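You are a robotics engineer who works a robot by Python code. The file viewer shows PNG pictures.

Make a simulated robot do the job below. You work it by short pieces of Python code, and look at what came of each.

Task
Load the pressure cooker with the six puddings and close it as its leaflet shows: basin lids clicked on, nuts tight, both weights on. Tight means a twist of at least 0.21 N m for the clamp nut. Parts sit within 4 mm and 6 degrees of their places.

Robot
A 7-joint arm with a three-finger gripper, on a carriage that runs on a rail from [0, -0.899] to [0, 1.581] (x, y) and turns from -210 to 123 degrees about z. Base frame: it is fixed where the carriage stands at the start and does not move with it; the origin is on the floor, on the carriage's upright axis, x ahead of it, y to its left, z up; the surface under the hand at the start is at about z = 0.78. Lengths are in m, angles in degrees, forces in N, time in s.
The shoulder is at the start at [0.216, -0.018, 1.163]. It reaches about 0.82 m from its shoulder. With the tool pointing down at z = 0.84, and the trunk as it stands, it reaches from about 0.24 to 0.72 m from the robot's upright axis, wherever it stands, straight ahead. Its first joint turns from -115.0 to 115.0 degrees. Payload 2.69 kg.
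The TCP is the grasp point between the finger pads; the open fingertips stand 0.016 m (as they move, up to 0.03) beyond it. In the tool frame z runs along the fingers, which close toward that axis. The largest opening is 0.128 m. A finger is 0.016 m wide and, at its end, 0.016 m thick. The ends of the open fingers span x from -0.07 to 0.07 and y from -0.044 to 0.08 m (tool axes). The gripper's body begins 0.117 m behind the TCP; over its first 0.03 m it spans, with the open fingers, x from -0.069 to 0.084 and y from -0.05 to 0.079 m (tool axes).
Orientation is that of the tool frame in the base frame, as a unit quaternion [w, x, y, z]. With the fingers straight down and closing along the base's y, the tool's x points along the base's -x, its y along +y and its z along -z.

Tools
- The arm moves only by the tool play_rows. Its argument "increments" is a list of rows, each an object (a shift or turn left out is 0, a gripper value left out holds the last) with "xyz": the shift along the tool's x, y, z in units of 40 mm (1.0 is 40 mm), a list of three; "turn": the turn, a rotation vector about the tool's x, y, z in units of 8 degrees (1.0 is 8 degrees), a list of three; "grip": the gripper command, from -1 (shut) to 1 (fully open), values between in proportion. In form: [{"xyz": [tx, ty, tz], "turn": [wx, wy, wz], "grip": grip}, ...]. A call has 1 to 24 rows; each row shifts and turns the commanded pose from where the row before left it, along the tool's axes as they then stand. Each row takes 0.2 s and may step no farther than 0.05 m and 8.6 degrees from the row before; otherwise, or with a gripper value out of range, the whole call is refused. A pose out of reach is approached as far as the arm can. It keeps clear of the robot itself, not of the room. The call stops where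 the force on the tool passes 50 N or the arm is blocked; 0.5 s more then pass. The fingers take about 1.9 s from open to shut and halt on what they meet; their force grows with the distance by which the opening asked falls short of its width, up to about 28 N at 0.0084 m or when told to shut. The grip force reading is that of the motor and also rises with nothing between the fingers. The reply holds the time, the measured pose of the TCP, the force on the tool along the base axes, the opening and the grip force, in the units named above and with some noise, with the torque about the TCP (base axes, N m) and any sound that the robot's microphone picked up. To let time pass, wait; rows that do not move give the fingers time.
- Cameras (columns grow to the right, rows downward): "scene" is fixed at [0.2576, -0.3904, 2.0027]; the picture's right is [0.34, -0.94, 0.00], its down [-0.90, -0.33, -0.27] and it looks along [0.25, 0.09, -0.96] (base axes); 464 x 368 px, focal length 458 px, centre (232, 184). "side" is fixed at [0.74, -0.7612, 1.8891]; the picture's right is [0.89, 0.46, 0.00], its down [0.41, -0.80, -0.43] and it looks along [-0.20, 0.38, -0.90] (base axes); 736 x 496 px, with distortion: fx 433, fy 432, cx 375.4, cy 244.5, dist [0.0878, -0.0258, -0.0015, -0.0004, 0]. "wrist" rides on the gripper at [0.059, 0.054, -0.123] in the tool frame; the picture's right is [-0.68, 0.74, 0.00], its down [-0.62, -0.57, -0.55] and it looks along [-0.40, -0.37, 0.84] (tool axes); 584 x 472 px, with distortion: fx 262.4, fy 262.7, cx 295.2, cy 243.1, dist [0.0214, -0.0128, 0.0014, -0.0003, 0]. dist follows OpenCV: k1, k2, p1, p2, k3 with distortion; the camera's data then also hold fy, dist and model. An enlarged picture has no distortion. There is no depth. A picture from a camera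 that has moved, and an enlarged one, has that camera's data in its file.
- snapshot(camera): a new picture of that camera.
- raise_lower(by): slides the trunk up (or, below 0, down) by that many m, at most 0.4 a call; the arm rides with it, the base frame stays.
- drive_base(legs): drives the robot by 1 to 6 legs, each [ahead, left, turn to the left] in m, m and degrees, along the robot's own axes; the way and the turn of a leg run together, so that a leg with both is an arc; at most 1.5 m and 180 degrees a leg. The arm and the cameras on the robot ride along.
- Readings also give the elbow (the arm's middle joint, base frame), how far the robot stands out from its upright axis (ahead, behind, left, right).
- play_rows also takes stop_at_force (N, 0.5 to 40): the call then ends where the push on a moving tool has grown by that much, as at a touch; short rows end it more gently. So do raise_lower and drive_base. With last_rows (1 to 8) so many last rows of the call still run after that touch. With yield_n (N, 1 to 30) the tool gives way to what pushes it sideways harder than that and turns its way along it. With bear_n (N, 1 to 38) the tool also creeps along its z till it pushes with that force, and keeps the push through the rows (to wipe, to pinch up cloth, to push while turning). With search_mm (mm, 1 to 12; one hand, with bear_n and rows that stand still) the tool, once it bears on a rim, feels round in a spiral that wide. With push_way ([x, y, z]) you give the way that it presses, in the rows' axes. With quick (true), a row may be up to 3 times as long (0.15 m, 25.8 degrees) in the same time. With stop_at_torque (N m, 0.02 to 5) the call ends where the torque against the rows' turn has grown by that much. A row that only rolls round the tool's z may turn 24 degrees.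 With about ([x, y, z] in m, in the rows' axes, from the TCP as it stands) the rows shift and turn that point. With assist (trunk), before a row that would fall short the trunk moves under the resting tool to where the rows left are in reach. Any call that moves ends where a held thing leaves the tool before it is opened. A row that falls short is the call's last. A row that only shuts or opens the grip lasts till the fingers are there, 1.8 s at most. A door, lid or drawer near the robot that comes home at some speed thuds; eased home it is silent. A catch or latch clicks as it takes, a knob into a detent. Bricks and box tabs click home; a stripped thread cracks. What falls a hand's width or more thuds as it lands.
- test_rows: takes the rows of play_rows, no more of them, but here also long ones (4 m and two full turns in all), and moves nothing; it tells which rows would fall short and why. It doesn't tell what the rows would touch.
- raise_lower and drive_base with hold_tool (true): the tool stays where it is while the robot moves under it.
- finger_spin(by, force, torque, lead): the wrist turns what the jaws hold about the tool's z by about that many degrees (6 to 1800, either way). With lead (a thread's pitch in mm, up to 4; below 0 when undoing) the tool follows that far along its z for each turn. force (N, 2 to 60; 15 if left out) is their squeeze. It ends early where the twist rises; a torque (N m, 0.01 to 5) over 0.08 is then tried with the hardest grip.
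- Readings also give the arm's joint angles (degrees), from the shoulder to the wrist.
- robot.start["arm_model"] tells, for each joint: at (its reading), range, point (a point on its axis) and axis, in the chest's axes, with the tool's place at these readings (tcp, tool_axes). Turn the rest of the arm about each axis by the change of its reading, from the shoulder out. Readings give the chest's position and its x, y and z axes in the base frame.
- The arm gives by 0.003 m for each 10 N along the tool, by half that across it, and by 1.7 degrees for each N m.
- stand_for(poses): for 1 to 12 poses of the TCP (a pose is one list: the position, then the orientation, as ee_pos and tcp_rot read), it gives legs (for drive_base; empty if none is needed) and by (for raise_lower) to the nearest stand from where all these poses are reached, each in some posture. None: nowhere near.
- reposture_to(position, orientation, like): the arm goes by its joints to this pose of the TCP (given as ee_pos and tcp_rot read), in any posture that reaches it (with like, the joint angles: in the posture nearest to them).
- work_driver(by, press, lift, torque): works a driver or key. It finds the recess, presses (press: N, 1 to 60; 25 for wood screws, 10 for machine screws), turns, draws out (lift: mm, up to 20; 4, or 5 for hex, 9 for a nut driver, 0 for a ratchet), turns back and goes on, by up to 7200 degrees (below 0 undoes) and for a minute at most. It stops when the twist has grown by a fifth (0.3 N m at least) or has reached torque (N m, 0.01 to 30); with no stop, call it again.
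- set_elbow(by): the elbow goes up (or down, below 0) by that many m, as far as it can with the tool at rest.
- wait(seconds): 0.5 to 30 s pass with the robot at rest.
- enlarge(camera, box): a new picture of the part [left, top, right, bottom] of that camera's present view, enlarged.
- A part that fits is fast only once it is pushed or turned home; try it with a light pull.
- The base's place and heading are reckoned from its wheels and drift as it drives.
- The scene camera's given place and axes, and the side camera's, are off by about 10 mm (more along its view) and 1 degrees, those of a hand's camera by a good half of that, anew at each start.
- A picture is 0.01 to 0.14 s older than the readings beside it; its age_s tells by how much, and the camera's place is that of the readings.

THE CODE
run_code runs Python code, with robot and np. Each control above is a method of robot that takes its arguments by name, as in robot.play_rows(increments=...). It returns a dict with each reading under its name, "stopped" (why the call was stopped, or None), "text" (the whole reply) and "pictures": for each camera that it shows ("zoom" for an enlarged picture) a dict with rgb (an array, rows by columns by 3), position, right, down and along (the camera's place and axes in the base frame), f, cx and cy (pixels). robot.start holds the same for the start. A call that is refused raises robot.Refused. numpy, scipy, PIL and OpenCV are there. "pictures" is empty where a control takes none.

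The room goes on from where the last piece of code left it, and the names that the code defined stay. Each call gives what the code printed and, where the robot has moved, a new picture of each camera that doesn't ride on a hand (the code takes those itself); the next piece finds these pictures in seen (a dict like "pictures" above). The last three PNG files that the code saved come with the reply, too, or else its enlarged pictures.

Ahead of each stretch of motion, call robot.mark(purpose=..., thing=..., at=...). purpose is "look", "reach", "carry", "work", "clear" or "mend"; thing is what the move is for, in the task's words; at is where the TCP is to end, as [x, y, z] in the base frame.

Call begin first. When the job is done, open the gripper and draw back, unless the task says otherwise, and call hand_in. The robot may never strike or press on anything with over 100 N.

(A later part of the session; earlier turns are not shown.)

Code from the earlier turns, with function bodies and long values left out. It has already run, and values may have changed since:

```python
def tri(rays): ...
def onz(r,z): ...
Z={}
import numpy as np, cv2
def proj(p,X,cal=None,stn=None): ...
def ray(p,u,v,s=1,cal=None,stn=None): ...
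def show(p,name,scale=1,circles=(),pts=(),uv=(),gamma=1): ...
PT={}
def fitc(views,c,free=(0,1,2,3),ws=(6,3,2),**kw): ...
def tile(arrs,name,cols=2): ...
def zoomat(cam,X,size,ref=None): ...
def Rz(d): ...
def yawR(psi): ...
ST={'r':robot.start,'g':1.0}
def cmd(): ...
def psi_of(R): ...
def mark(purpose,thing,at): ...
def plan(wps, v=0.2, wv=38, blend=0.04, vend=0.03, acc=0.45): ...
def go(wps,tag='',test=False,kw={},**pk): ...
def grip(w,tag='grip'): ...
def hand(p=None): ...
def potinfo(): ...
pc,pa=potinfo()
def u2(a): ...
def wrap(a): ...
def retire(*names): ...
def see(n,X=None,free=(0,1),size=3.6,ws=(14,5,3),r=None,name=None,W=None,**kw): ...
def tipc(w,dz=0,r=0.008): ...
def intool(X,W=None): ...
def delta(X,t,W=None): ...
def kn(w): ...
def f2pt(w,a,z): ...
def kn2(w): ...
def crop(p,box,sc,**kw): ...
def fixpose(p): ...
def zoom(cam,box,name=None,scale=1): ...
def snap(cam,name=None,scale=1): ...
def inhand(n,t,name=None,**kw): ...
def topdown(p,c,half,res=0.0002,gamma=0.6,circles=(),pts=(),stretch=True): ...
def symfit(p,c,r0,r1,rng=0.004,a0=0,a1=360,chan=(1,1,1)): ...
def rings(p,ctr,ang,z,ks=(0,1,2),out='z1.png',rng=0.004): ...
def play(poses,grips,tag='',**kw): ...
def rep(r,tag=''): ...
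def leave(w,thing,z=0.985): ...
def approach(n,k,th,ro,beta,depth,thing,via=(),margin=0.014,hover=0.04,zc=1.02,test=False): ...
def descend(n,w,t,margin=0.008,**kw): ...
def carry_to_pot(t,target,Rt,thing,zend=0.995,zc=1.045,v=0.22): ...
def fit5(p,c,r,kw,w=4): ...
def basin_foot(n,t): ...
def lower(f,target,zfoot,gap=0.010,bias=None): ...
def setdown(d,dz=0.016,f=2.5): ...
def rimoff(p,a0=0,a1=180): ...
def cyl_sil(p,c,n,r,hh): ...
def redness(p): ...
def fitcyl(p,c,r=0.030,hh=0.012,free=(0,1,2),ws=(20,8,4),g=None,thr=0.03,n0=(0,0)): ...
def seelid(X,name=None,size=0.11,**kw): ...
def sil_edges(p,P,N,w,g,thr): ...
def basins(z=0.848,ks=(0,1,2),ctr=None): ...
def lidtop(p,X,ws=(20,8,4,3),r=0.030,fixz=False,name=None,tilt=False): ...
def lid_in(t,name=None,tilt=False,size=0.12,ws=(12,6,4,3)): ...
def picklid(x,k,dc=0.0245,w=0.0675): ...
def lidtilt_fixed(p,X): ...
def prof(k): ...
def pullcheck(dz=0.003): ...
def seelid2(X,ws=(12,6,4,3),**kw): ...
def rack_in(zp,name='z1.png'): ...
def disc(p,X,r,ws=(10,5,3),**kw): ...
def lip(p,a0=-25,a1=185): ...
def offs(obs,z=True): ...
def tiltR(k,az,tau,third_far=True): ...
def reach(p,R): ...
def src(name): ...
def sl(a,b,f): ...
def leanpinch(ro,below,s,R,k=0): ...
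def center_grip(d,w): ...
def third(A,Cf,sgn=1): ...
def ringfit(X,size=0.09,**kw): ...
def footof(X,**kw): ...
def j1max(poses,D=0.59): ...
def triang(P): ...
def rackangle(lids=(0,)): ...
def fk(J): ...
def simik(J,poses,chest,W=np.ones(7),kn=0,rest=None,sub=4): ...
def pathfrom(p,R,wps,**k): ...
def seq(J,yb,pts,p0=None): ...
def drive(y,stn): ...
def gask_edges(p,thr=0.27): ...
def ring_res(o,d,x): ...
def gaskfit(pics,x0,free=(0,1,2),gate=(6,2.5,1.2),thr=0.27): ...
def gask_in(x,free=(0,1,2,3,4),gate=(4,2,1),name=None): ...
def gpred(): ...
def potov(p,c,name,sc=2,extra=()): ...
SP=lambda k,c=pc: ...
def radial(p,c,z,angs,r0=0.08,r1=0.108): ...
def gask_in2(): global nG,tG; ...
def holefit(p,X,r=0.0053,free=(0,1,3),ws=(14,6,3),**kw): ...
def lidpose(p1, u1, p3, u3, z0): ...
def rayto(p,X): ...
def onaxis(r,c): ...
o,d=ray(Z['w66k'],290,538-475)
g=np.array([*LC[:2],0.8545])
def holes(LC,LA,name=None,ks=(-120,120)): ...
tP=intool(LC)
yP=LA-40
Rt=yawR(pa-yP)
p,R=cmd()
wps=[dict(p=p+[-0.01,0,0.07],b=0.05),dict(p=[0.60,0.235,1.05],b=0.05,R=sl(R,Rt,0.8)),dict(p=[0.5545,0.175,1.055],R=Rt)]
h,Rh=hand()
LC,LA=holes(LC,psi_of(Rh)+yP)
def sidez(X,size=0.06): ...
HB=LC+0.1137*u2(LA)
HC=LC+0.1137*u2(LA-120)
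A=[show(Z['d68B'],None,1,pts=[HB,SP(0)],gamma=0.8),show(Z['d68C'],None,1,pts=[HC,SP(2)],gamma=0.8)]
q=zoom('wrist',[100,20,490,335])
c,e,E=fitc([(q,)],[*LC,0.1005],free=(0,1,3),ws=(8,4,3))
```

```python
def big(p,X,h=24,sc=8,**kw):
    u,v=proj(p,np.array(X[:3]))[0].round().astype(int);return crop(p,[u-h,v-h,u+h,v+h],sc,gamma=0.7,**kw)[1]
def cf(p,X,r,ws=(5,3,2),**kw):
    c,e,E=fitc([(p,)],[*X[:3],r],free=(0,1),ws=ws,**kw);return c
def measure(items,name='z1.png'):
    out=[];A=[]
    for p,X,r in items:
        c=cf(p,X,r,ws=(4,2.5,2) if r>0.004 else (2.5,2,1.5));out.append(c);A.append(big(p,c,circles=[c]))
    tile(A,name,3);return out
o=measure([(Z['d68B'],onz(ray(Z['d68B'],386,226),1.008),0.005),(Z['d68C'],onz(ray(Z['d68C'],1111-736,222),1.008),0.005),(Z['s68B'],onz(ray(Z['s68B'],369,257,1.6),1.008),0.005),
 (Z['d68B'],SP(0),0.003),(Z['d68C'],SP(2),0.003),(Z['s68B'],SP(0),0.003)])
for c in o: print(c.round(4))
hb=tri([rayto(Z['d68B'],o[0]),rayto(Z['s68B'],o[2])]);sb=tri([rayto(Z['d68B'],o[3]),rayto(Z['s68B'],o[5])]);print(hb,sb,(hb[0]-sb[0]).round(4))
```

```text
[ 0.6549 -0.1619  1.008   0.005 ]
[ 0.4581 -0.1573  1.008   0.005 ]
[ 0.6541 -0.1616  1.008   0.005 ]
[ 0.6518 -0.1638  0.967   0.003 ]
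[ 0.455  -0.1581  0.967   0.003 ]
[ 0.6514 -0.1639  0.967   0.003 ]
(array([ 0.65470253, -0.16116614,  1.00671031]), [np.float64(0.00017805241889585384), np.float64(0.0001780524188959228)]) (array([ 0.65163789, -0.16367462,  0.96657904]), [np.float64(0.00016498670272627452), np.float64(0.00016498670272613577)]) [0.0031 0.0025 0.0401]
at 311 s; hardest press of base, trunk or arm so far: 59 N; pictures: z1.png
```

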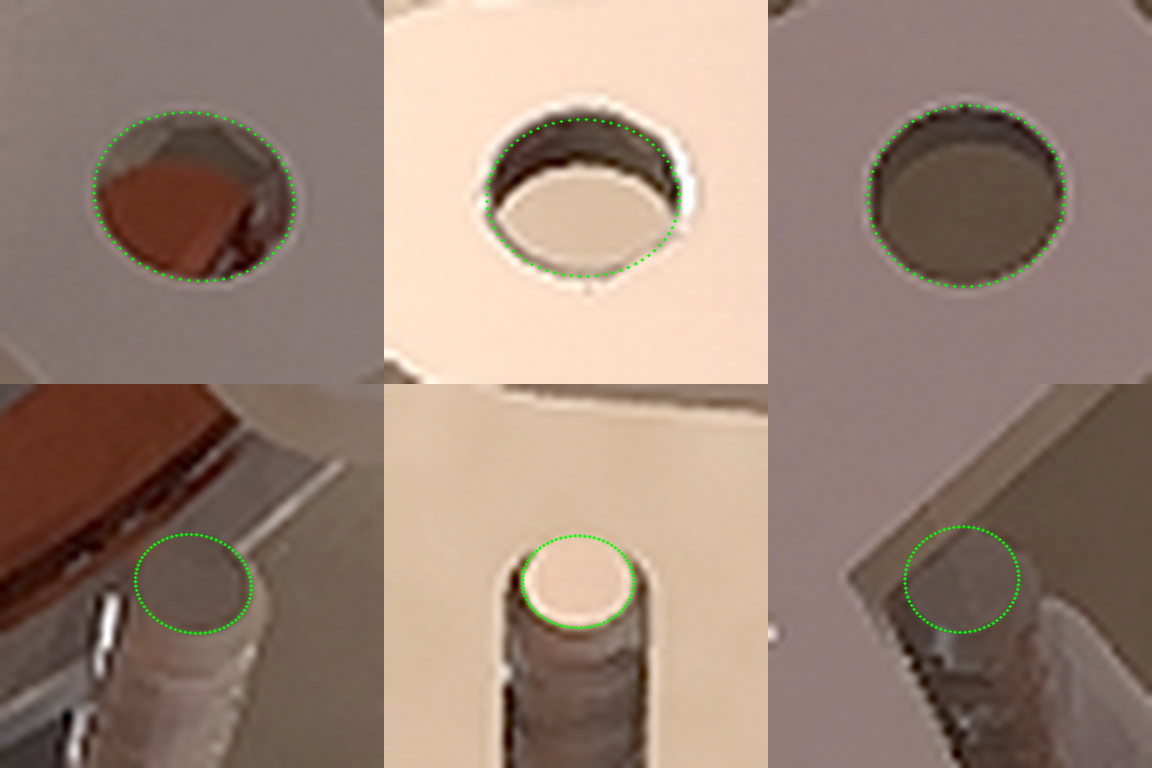

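```python
SB_=sb[0].copy();SC_=onz(rayto(Z['d68C'],o[4]),SB_[2])
p,R=cmd();R2=Rz(-0.37)*R
go([dict(p=p+[-0.0027,-0.0018,-0.012],R=R2,b=0.005),dict(p=p+[-0.0027,-0.0018,-0.031])],v=0.07)
def holecheck(dz):
    B=SB_+[0,0,dz];C=SC_+[0,0,dz+0.001]
    pb,pc_,ps=zoomat('side',B,0.06),zoomat('side',C,0.06),zoomat('scene',B,0.06)
    o=measure([(pb,B,0.005),(pc_,C,0.005),(ps,B,0.005)])
    hb=tri([rayto(pb,o[0]),rayto(ps,o[2])]);hc=onz(rayto(pc_,o[1]),hb[0][2]+0.001);print('B',(hb[0]-SB_).round(4),np.round(hb[1],4),'C',(hc-SC_).round(4));return hb[0]-SB_,hc-SC_
eB,eC=holecheck(0.009)
h,Rh=hand();LC=h+Rh.apply(tP);A=[]
for a in(-120,120):
    X=LC+0.1137*u2(psi_of(Rh)+yP+a);q=zoomat('wrist',X,0.04);A.append(show(q,None,1,gamma=0.7,circles=[[*X[:2],X[2]-0.009,0.003],[*X[:2],X[2]-0.010,0.004]]))
tile(A,'z2.png')
```

```text
t=312.0 p=[ 0.5541 -0.1028  1.0236] cmd=[ 0.5527 -0.1024  1.0242] psi=8.4 z=[-0.002 -0.    -1.   ] F=[0.5, 0.6, -7.2] T=[-0.01, 0.02, -0.02] w=0.0391 gf=16.4 J=[ 50 -78  43  72 -21  76  -1] hardest press of base, trunk or arm so far: 59 N | stops so far: 1
B [-0.0009  0.0003  0.0097] [0.0002 0.0002] C [-0.0009  0.0002  0.0107]
at 312 s; hardest press of base, trunk or arm so far: 59 N; pictures: scene, side, z1.png, z2.png
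```

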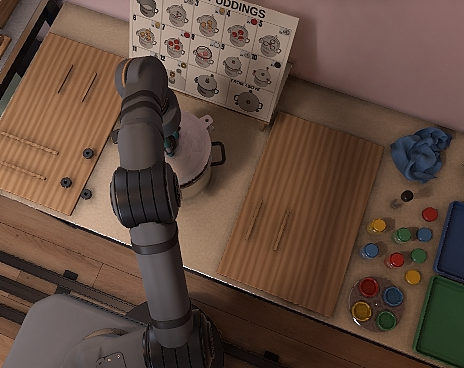

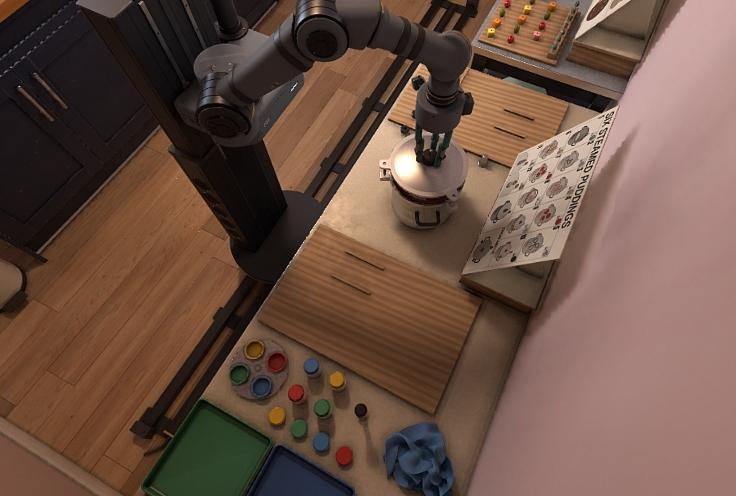

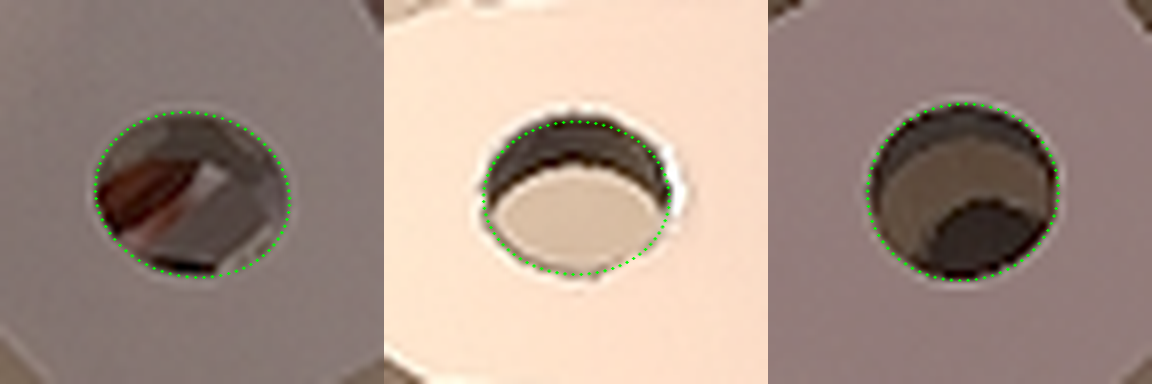

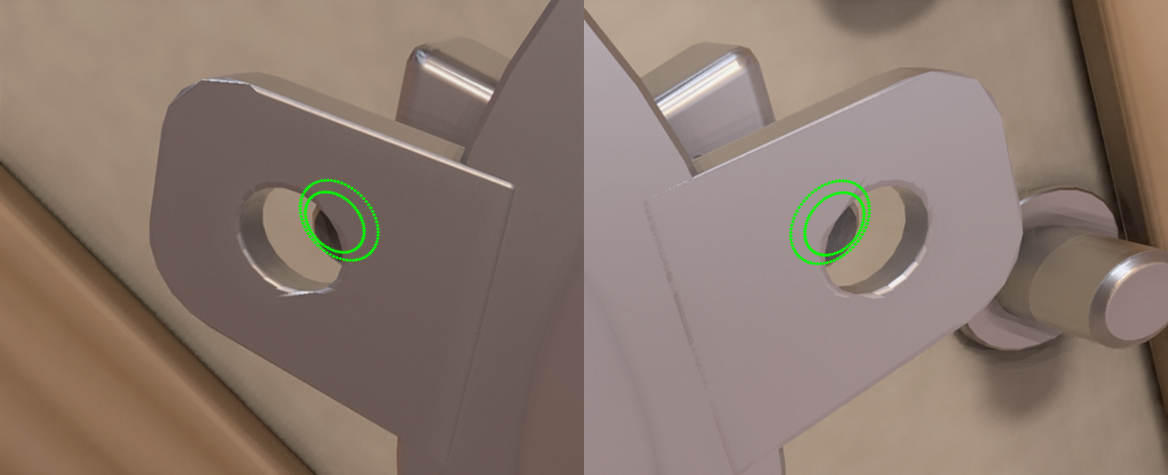

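```python
p,R=cmd();zs=-np.r_[0.001,0.003,0.005,0.007,0.009,0.012,0.016,0.020,0.024,0.028,0.031,0.033,0.035,0.037,0.039]
r=play([(p+[0.0009,-0.0002,z],R) for z in zs],[None]*len(zs),'touch',stop_at_force=5)
print('sunk',p[2]-cmd()[0][2])
Z['d69']=zoom('side',[380,125,480,225]);show(Z['d69'],'z1.png',1.5,gamma=0.8);Z['w69']=zoom('wrist',[90,20,500,335]);show(Z['w69'],'z2.png',1.7,gamma=0.8)
```

```text
touch t=315.5 p=[ 0.5542 -0.1028  0.9893] cmd=[ 0.5536 -0.1026  0.9899] psi=8.4 z=[-0.002 -0.    -1.   ] F=[-0.6, 0.2, -5.0] T=[-0.12, 0.02, -0.02] w=0.0391 gf=16.6 J=[ 51 -80  47  74 -19  70   2] hardest press of base, trunk or arm so far: 59 N | stops so far: 1 | stopped in row 15: the force on the tool changed by as much as was asked; the commanded pose now lies on the row's line, as far along as the tool got
sunk 0.03430000000000011
at 315 s; hardest press of base, trunk or arm so far: 59 N; pictures: scene, side, z1.png, z2.png
```

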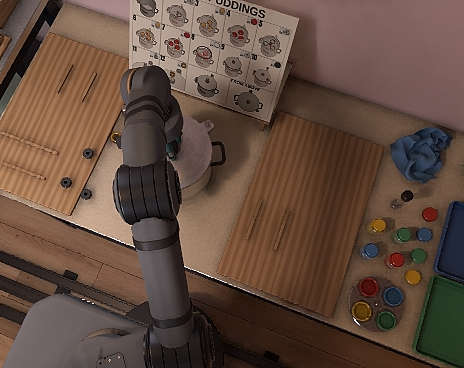

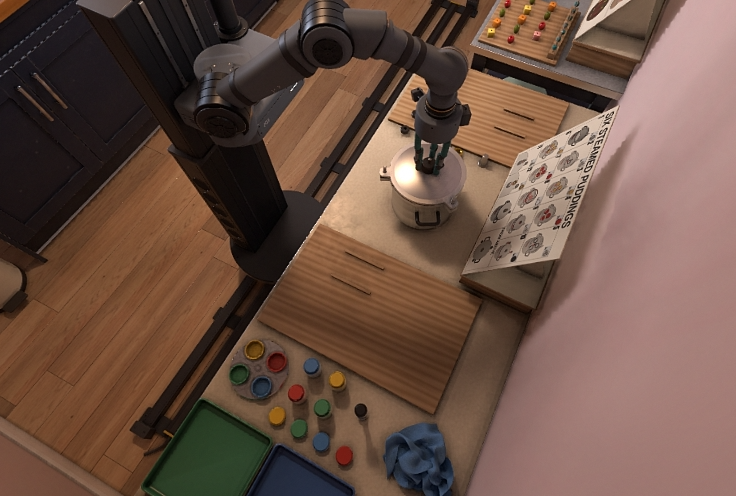

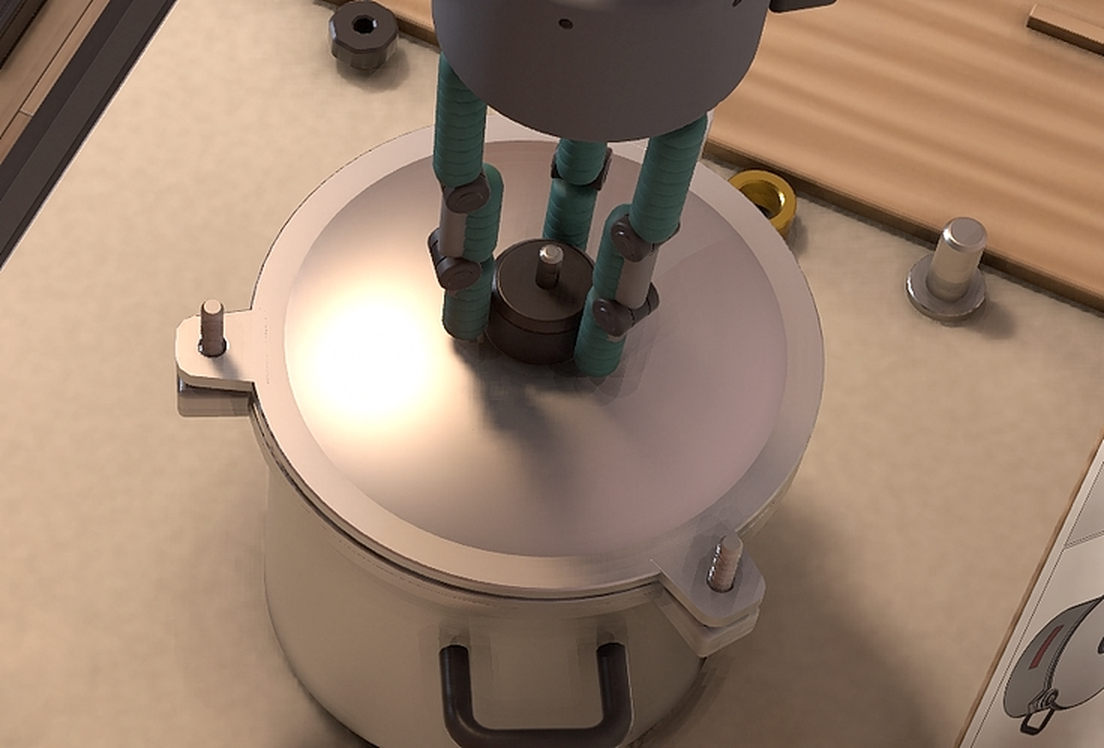

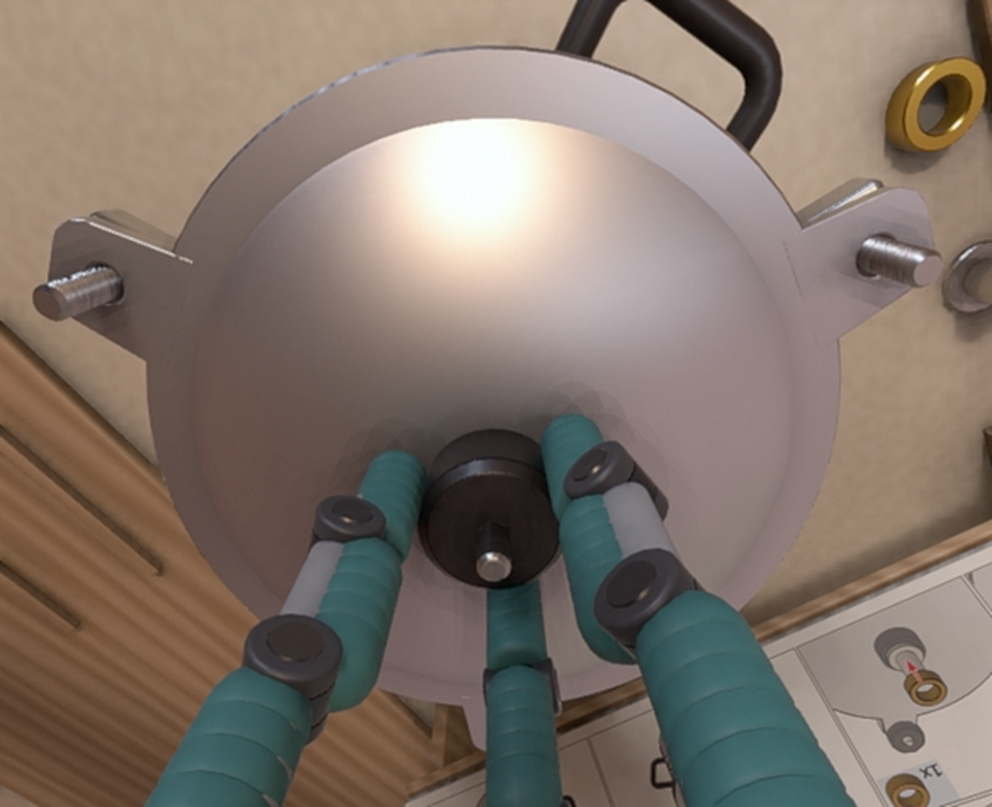

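```python
p,R=cmd();play([(p+[0,0,-0.0015],R)],[None])
mark('clear','pot lid',[*p[:2],1.04]);grip(0.05)
go([dict(p=[*p[:2],1.035])],v=0.14,vend=0.1)
Z['d70']=zoom('side',[385,100,475,170]);Z['w70']=snap('wrist')
q=Z['d70'];tile([big(q,PT['n3'],50,4),big(q,PT['n2'],50,4),big(Z['w60n1'],PT['n1'],100,2),big(Z['w60n2'],PT['n2'],100,2),big(Z['L1'],PT['n3'],100,2)],'z1.png',3)
show(Z['w70'],'z2.png',1.6,pts=[SP(k) for k in range(3)]+[PT['ring'],PT['wt']],gamma=0.8)
```

```text
t=315.8 p=[ 0.5542 -0.1028  0.9893] cmd=[ 0.5536 -0.1026  0.9884] psi=8.4 z=[-0.002 -0.    -1.   ] F=[-0.6, -0.7, -3.0] T=[0.03, -0.05, 0.02] w=0.0391 gf=16.2 J=[ 51 -80  47  74 -19  70   2] hardest press of base, trunk or arm so far: 59 N | stops so far: 1
grip t=316.8 p=[ 0.5556 -0.1017  0.9898] cmd=[ 0.5536 -0.1026  0.9884] psi=8.4 z=[-0.002 -0.    -1.   ] F=[0.3, 0.0, -0.6] T=[-0.03, 0.03, 0.02] w=0.0505 gf=0.0 J=[ 51 -80  47  73 -19  70   1] mean force: [-0.01, -0.49, -1.93] | hardest press of base, trunk or arm so far: 59 N | stops so far: 1
 t=317.8 p=[ 0.553  -0.1028  1.0369] cmd=[ 0.5536 -0.1026  1.035 ] psi=8.4 z=[-0.002  0.002 -1.   ] F=[0.5, -0.3, 0.8] T=[-0.01, 0.01, 0.02] w=0.0505 gf=0.1 J=[ 48 -77  41  73 -22  78  -1] hardest press of base, trunk or arm so far: 59 N | stops so far: 1
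at 318 s; hardest press of base, trunk or arm so far: 59 N; pictures: scene, side, z1.png, z2.png
```

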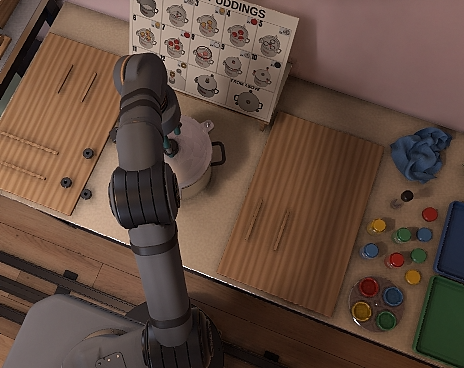

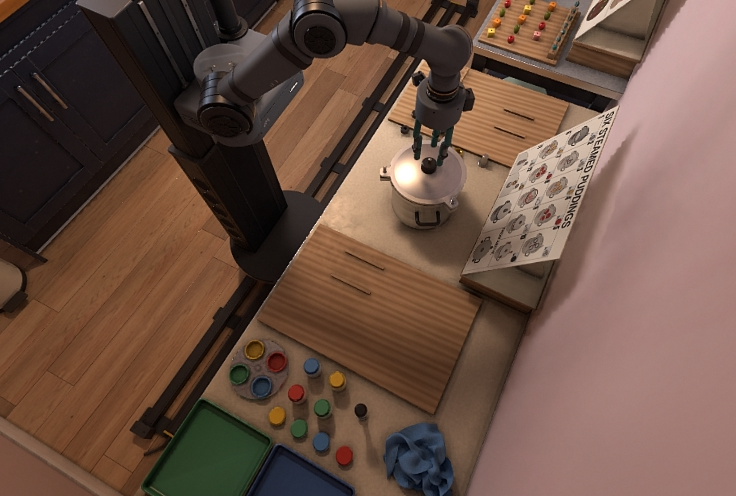

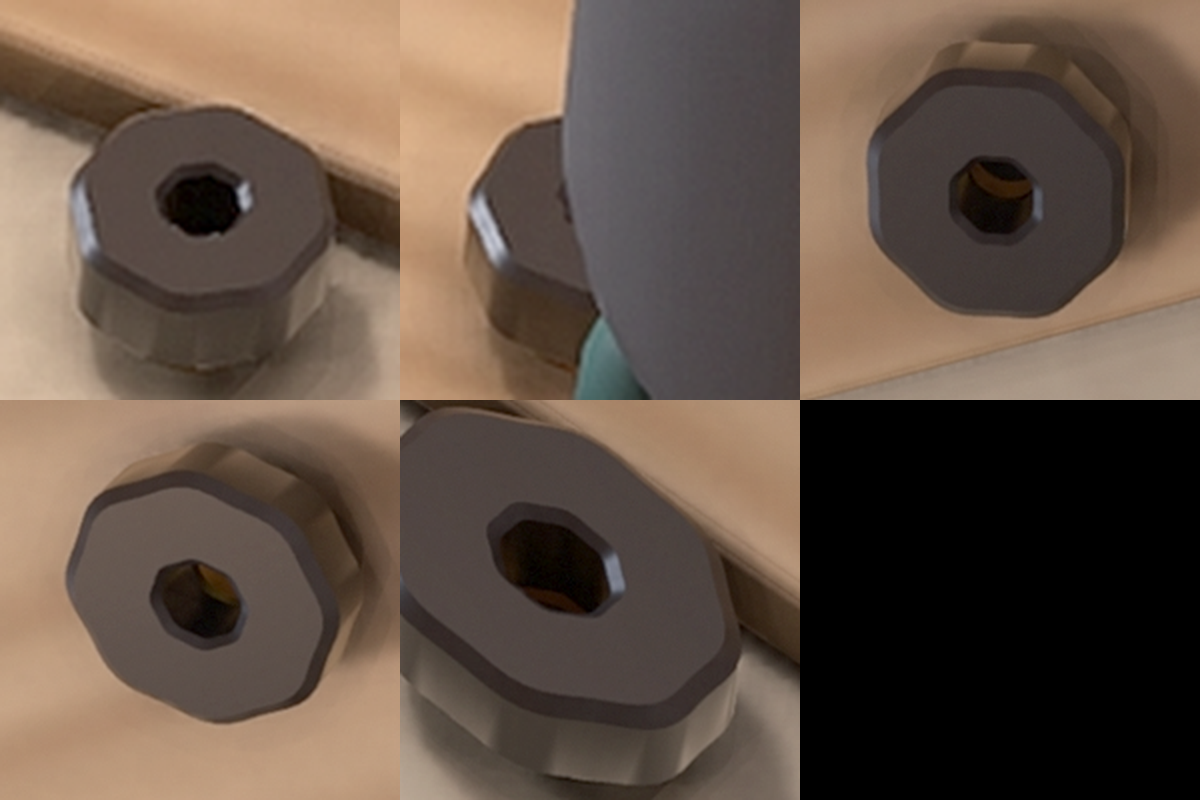

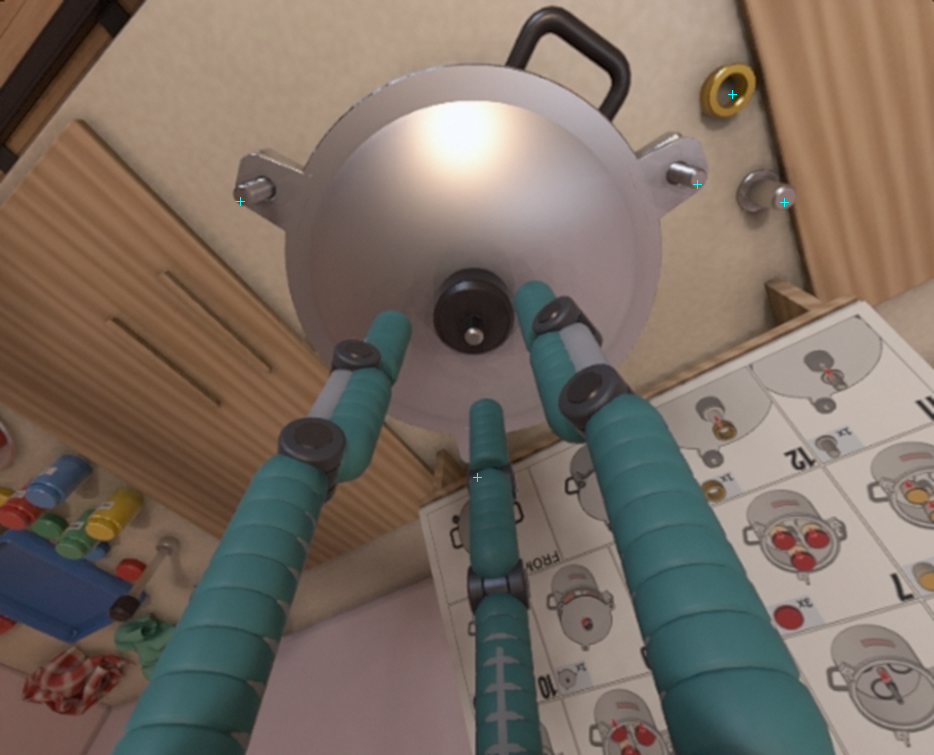

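```python
def J1sim(wps,v=0.2):
    o=simik(ST['r']['joint angles'],plan(wps,v=v)[0],np.array(ST['r']['chest position']),sub=2);print('  J end',o[-1].round(),'J1max',o[:,0].max().round(),'J2min',o[:,1].min().round());return o[:,0].max()
def nutfit(X,name=None,free=(0,1,2),size=0.05,r=0.0155):
    q=zoomat('wrist',X,size);ST['last']=q
    c,e,E=fitc([(q,)],[*X[:3],0.0052],free=(0,1),ws=(25,10),sign=1);c,e,E=fitc([(q,)],c,free=(0,1,3),ws=(6,4),sign=1)
    print('  nut hole',c.round(4),round(e,2));ST['img']=show(q,name,1.5,[c,[*c[:3],r]],gamma=0.5);return c
p,R=cmd();Rp=yawR(30);g=PT['n1']+[-0.001,0.001,0.0175];mark('reach','clamp nut',g)
wps=[dict(p=[0.53,0.05,1.035],w=0.048,b=0.05,R=sl(R,Rp,0.6)),dict(p=g+[0,0,0.10],R=Rp,b=0.06),dict(p=g+[0,0,0.04])]
assert J1sim(wps)<85;go(wps,v=0.2)
c=nutfit(PT['n1']+[-0.001,0.001,0],'z1.png');Z['w71']=ST['last'];Z['d71']=zoom('side',[400,95,490,165],'z2.png',1.5)
```

```text
J end [ 18. -72.  71.  52. -18.  67.   6.] J1max 46.0 J2min -77.0
 t=320.5 p=[0.5019 0.1516 0.8679] cmd=[0.5011 0.1529 0.8686] psi=29.9 z=[-0.001  0.004 -1.   ] F=[-0.1, -1.0, 0.1] T=[0.03, -0.04, 0.0] w=0.0482 gf=0.0 J=[ 19 -72  71  53 -18  66   6] hardest press of base, trunk or arm so far: 59 N | stops so far: 1
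  nut hole [0.5002 0.1524 0.8111 0.0053] 0.09
at 320 s; hardest press of base, trunk or arm so far: 59 N; pictures: scene, side, z1.png, z2.png
```

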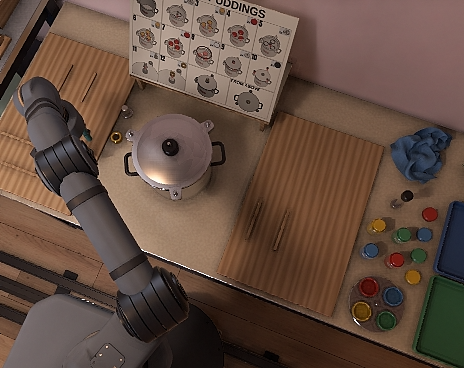

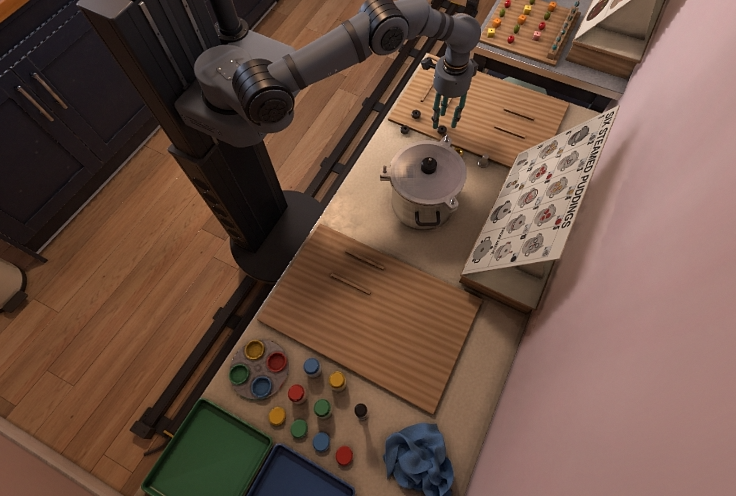

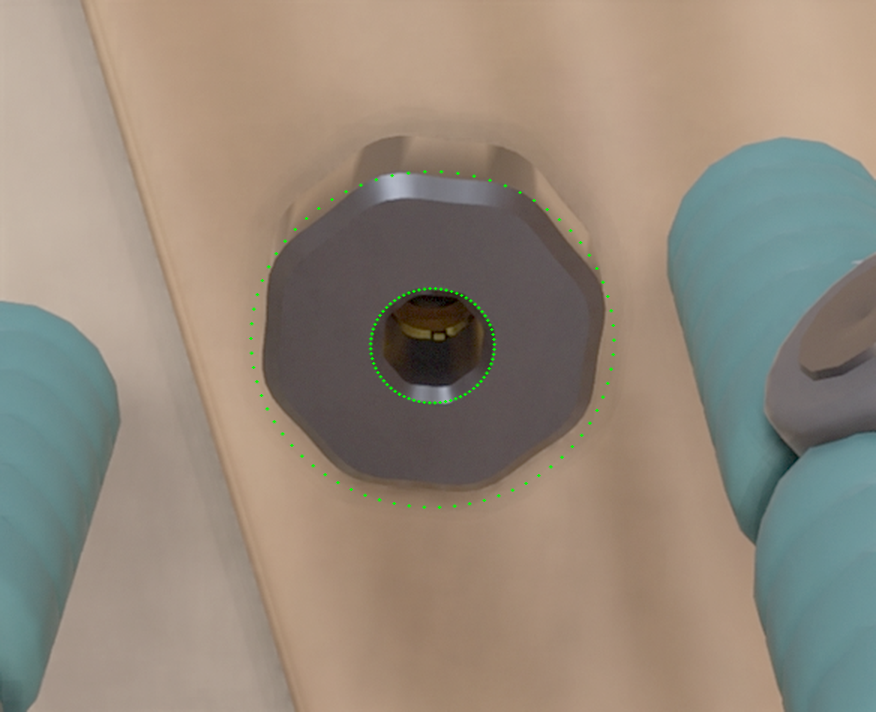

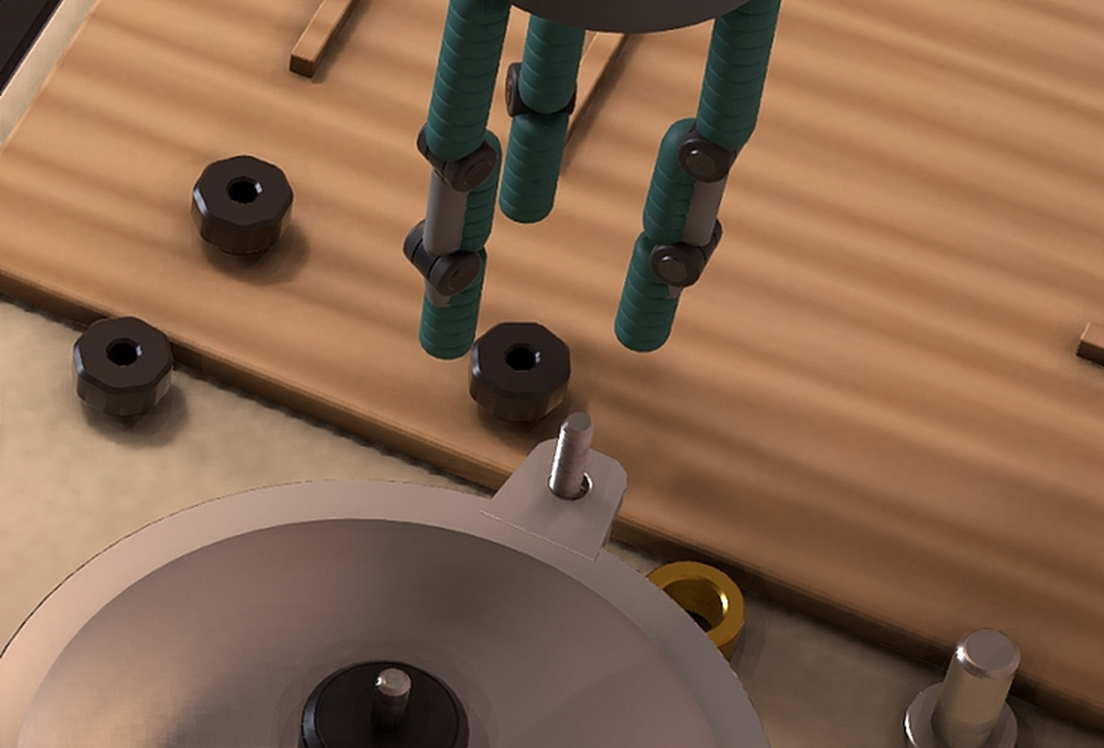

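```python
def picknut(c,depth=0.018,w=0.0235):
    p,R=cmd();r1=rayto(ST['last'],c);g=c[:3]+[0,0,depth]
    go([dict(p=g+[0,0,0.02],b=0.005),dict(p=g,w=0.040)],v=0.09)
    c2=nutfit(c);X,e=tri([r1,rayto(ST['last'],c2)]);print('  tri',X.round(4),np.round(e,4))
    e=(c2[:3]-cmd()[0])*[1,1,0]
    if np.linalg.norm(e)>0.0012: center_grip(e,w)
    else: grip(w)
    h,Rh=hand();c3=nutfit(h+[0,0,-depth],'z1.png');o,d=rayto(ST['last'],c3);z,off=onaxis((o,d),h);print('  on axis at',round(h[2]-z,4),'off',round(off,4));return h[2]-z
zN=picknut(c);Z['d72']=zoom('side',[400,95,490,165],'z2.png',1.5)
```

```text
t=321.5 p=[0.4999 0.1514 0.8291] cmd=[0.5002 0.1524 0.8291] psi=29.8 z=[-0.002 -0.001 -1.   ] F=[0.9, -0.4, -0.7] T=[0.01, -0.03, 0.02] w=0.0402 gf=0.1 J=[ 18 -71  76  51 -17  62   7] hardest press of base, trunk or arm so far: 59 N | stops so far: 1
Traceback (most recent call last):
  File "code174", line 9, in <module>
    zN=picknut(c);Z['d72']=zoom('side',[400,95,490,165],'z2.png',1.5)
  File "code174", line 4, in picknut
    c2=nutfit(c);X,e=tri([r1,rayto(ST['last'],c2)]);print('  tri',X.round(4),np.round(e,4))
  File "code173", line 4, in nutfit
    q=zoomat('wrist',X,size);ST['last']=q
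ValueError: operands could not be broadcast together with shapes (1,4) (3,)
at 321 s; hardest press of base, trunk or arm so far: 59 N; pictures: scene, side
```

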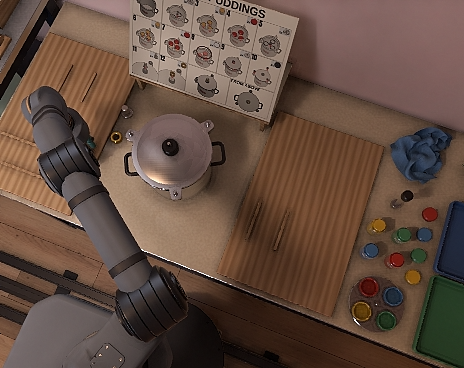

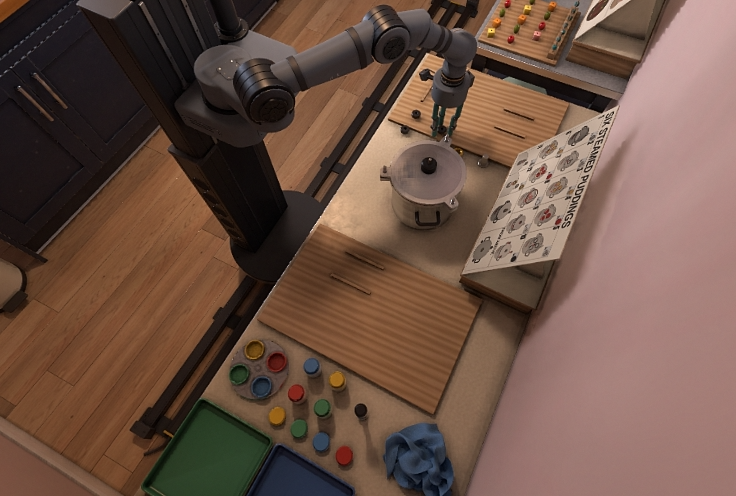

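```python
def nutfit(X,name=None,size=0.05,r=0.0147):
    X=np.array(X[:3]);q=zoomat('wrist',X,size);ST['last']=q
    c,e,E=fitc([(q,)],[*X,0.0053],free=(0,1),ws=(25,10),sign=1);c,e,E=fitc([(q,)],c,free=(0,1,3),ws=(6,4),sign=1)
    print('  nut hole',c.round(4),round(e,2));ST['img']=show(q,name,1.5,[c,[*c[:2],c[2]-0.001,r]],gamma=0.5);return c
def gripnut(c,r1,depth=0.018,w=0.0235):
    c2=nutfit(c);X,e=tri([r1,rayto(ST['last'],c2)]);print('  tri',X.round(4),np.round(e,4))
    e=(c2[:3]-cmd()[0])*[1,1,0];assert np.linalg.norm(e)<0.004
    if np.linalg.norm(e)>0.0012: center_grip(e,w)
    else: grip(w)
    h,Rh=hand();c3=nutfit(h+[0,0,-depth],'z1.png');o,d=rayto(ST['last'],c3);z,off=onaxis((o,d),h);print('  on axis at',round(h[2]-z,4),'off',round(off,4));return h[2]-z
def picknut(c,depth=0.018):
    r1=rayto(ST['last'],c);g=c[:3]+[0,0,depth]
    go([dict(p=g+[0,0,0.02],b=0.005),dict(p=g,w=0.040)],v=0.09);return gripnut(c,r1,depth)
zN=gripnut(c,rayto(Z['w71'],c));Z['d72']=zoom('side',[400,95,490,165],'z2.png',1.5)
```

```text
nut hole [0.501  0.1533 0.8111 0.005 ] 0.12
  tri [0.4979 0.1534 0.8164] [0.0005 0.0005]
 t=321.8 p=[0.5023 0.1535 0.8295] cmd=[0.501  0.1533 0.8291] psi=29.9 z=[-0.001  0.002 -1.   ] F=[0.1, 0.4, 0.2] T=[-0.01, -0.01, 0.03] w=0.0402 gf=0.1 J=[ 18 -71  76  51 -17  62   7] hardest press of base, trunk or arm so far: 59 N | stops so far: 1
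grip t=322.9 p=[0.5024 0.1535 0.8294] cmd=[0.501  0.1533 0.8291] psi=29.9 z=[-0.001  0.002 -1.   ] F=[-0.2, 0.3, 0.3] T=[-0.02, 0.0, -0.01] w=0.0291 gf=13.5 J=[ 18 -71  76  51 -17  62   7] mean force: [-0.04, 0.08, 0.04] | hardest press of base, trunk or arm so far: 59 N | stops so far: 1
  nut hole [0.5013 0.1529 0.8111 0.0053] 0.09
  on axis at 0.0173 off 0.0003
at 323 s; hardest press of base, trunk or arm so far: 59 N; pictures: scene, side, z1.png, z2.png
```

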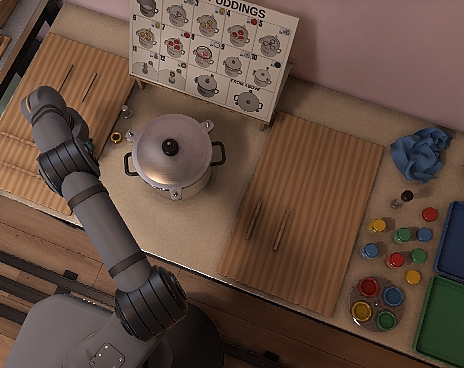

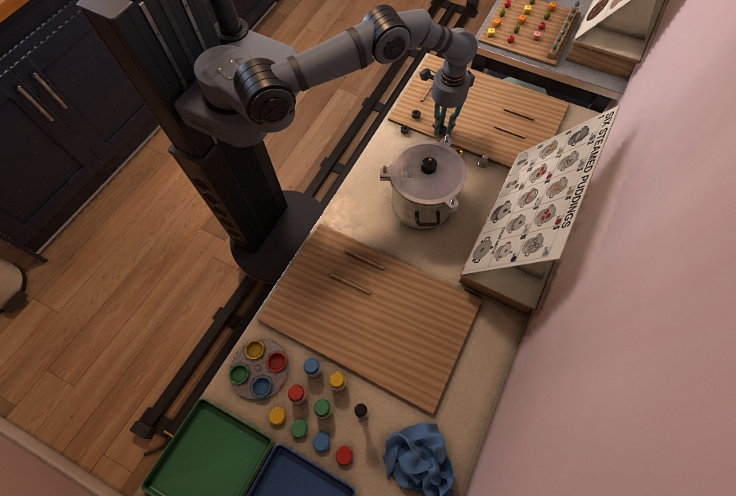

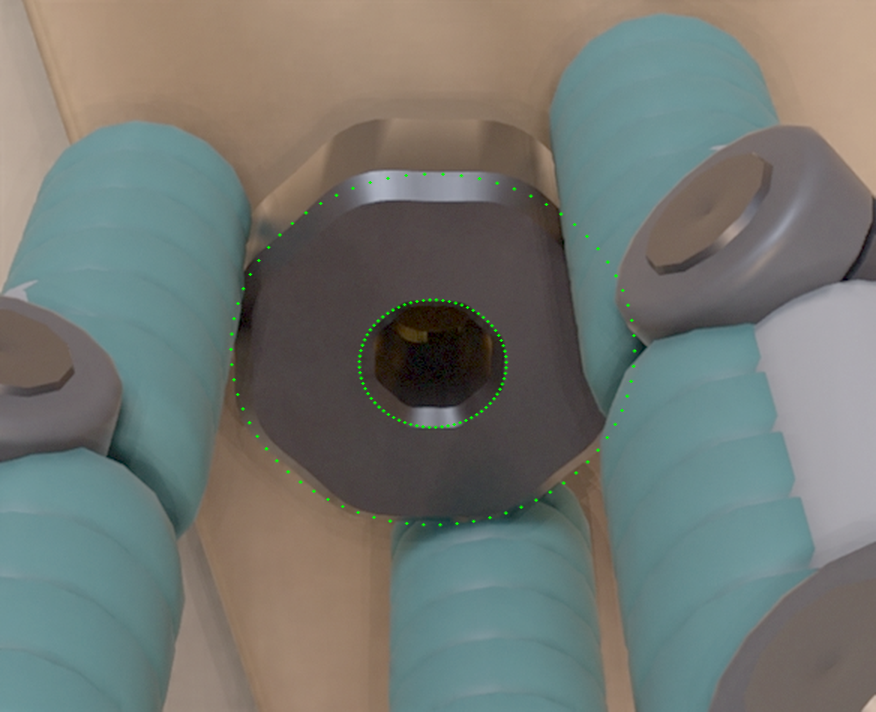

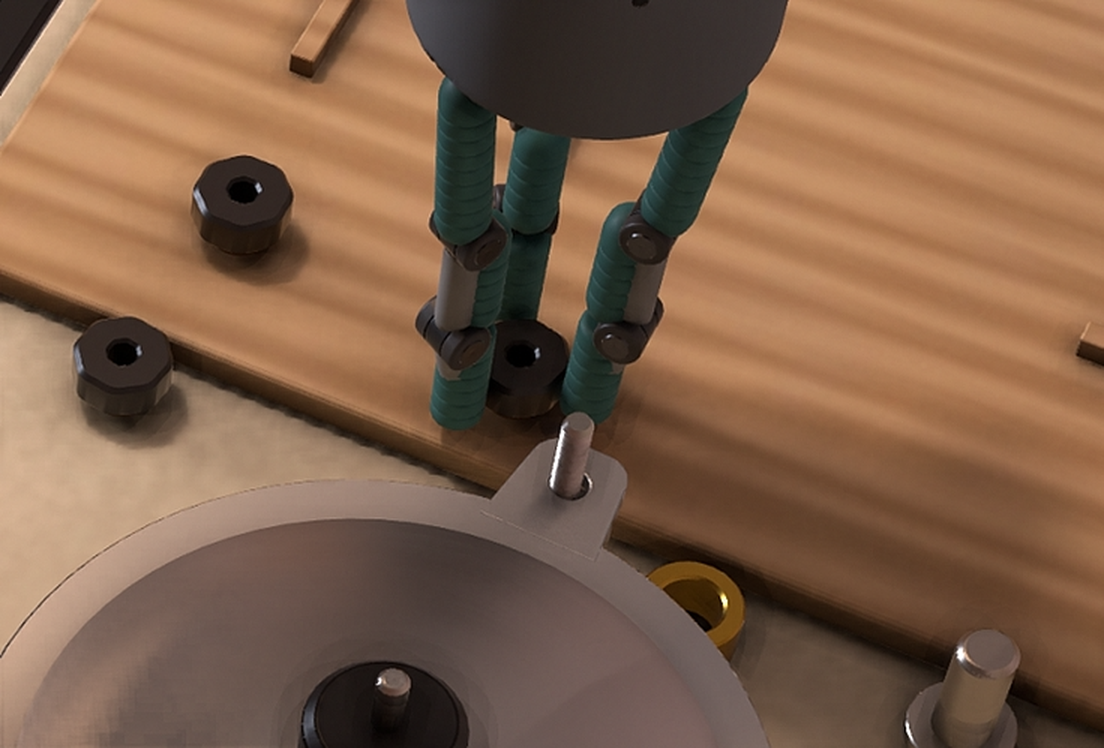

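```python
PCW=np.array([0.5530,-0.1027,0.9658]);STUD=lambda k:PCW+0.1137*u2(pa+120*k)
def tostud(k,psi,gap=0.036,via=None):
    p,R=cmd();S=STUD(k);Rt=yawR(psi);mark('carry','clamp nut',S+[0,0,0.035]);zc=S[2]+0.035+gap;u=(S-p)*[1,1,0];u/=np.linalg.norm(u)
    wps=[dict(p=p+[0,0,0.04],b=0.02,v=0.12),dict(p=np.array([*p[:2],zc+0.012])+u*0.035,b=0.07,R=sl(R,Rt,0.3))]+(via or [])+[dict(p=[*S[:2],zc+0.014],R=Rt,b=0.014),dict(p=[*S[:2],zc])]
    assert J1sim(wps)<86;go(wps,v=0.2)
def studfit(S,name=None):
    q=zoomat('wrist',S,0.05);ST['last']=q
    a=show(q,name,1.5,[[*S,0.003],[*S[:2],S[2]-0.0246,0.005]],gamma=0.7);return q
tostud(1,30)
q=studfit(STUD(1),'z1.png');Z['w73']=snap('wrist');Z['d73']=zoomat('side',STUD(1)+[0,0,0.02],0.06);show(Z['d73'],'z2.png',1.5,gamma=0.7)
show(Z['w73'],'z3.png',1.5,pts=[STUD(k) for k in range(3)],gamma=0.8)
```

```text
J end [ 29. -68.  45.  64. -24.  84. -16.] J1max 29.0 J2min -72.0
 t=325.6 p=[0.5579 0.0113 1.0377] cmd=[0.5563 0.011  1.0368] psi=29.9 z=[-0.002 -0.001 -1.   ] F=[0.5, 0.6, 0.3] T=[-0.01, 0.01, -0.01] w=0.0291 gf=13.7 J=[ 30 -68  46  63 -24  84 -15] hardest press of base, trunk or arm so far: 59 N | stops so far: 1
at 326 s; hardest press of base, trunk or arm so far: 59 N; pictures: scene, side, z1.png, z2.png, z3.png
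```

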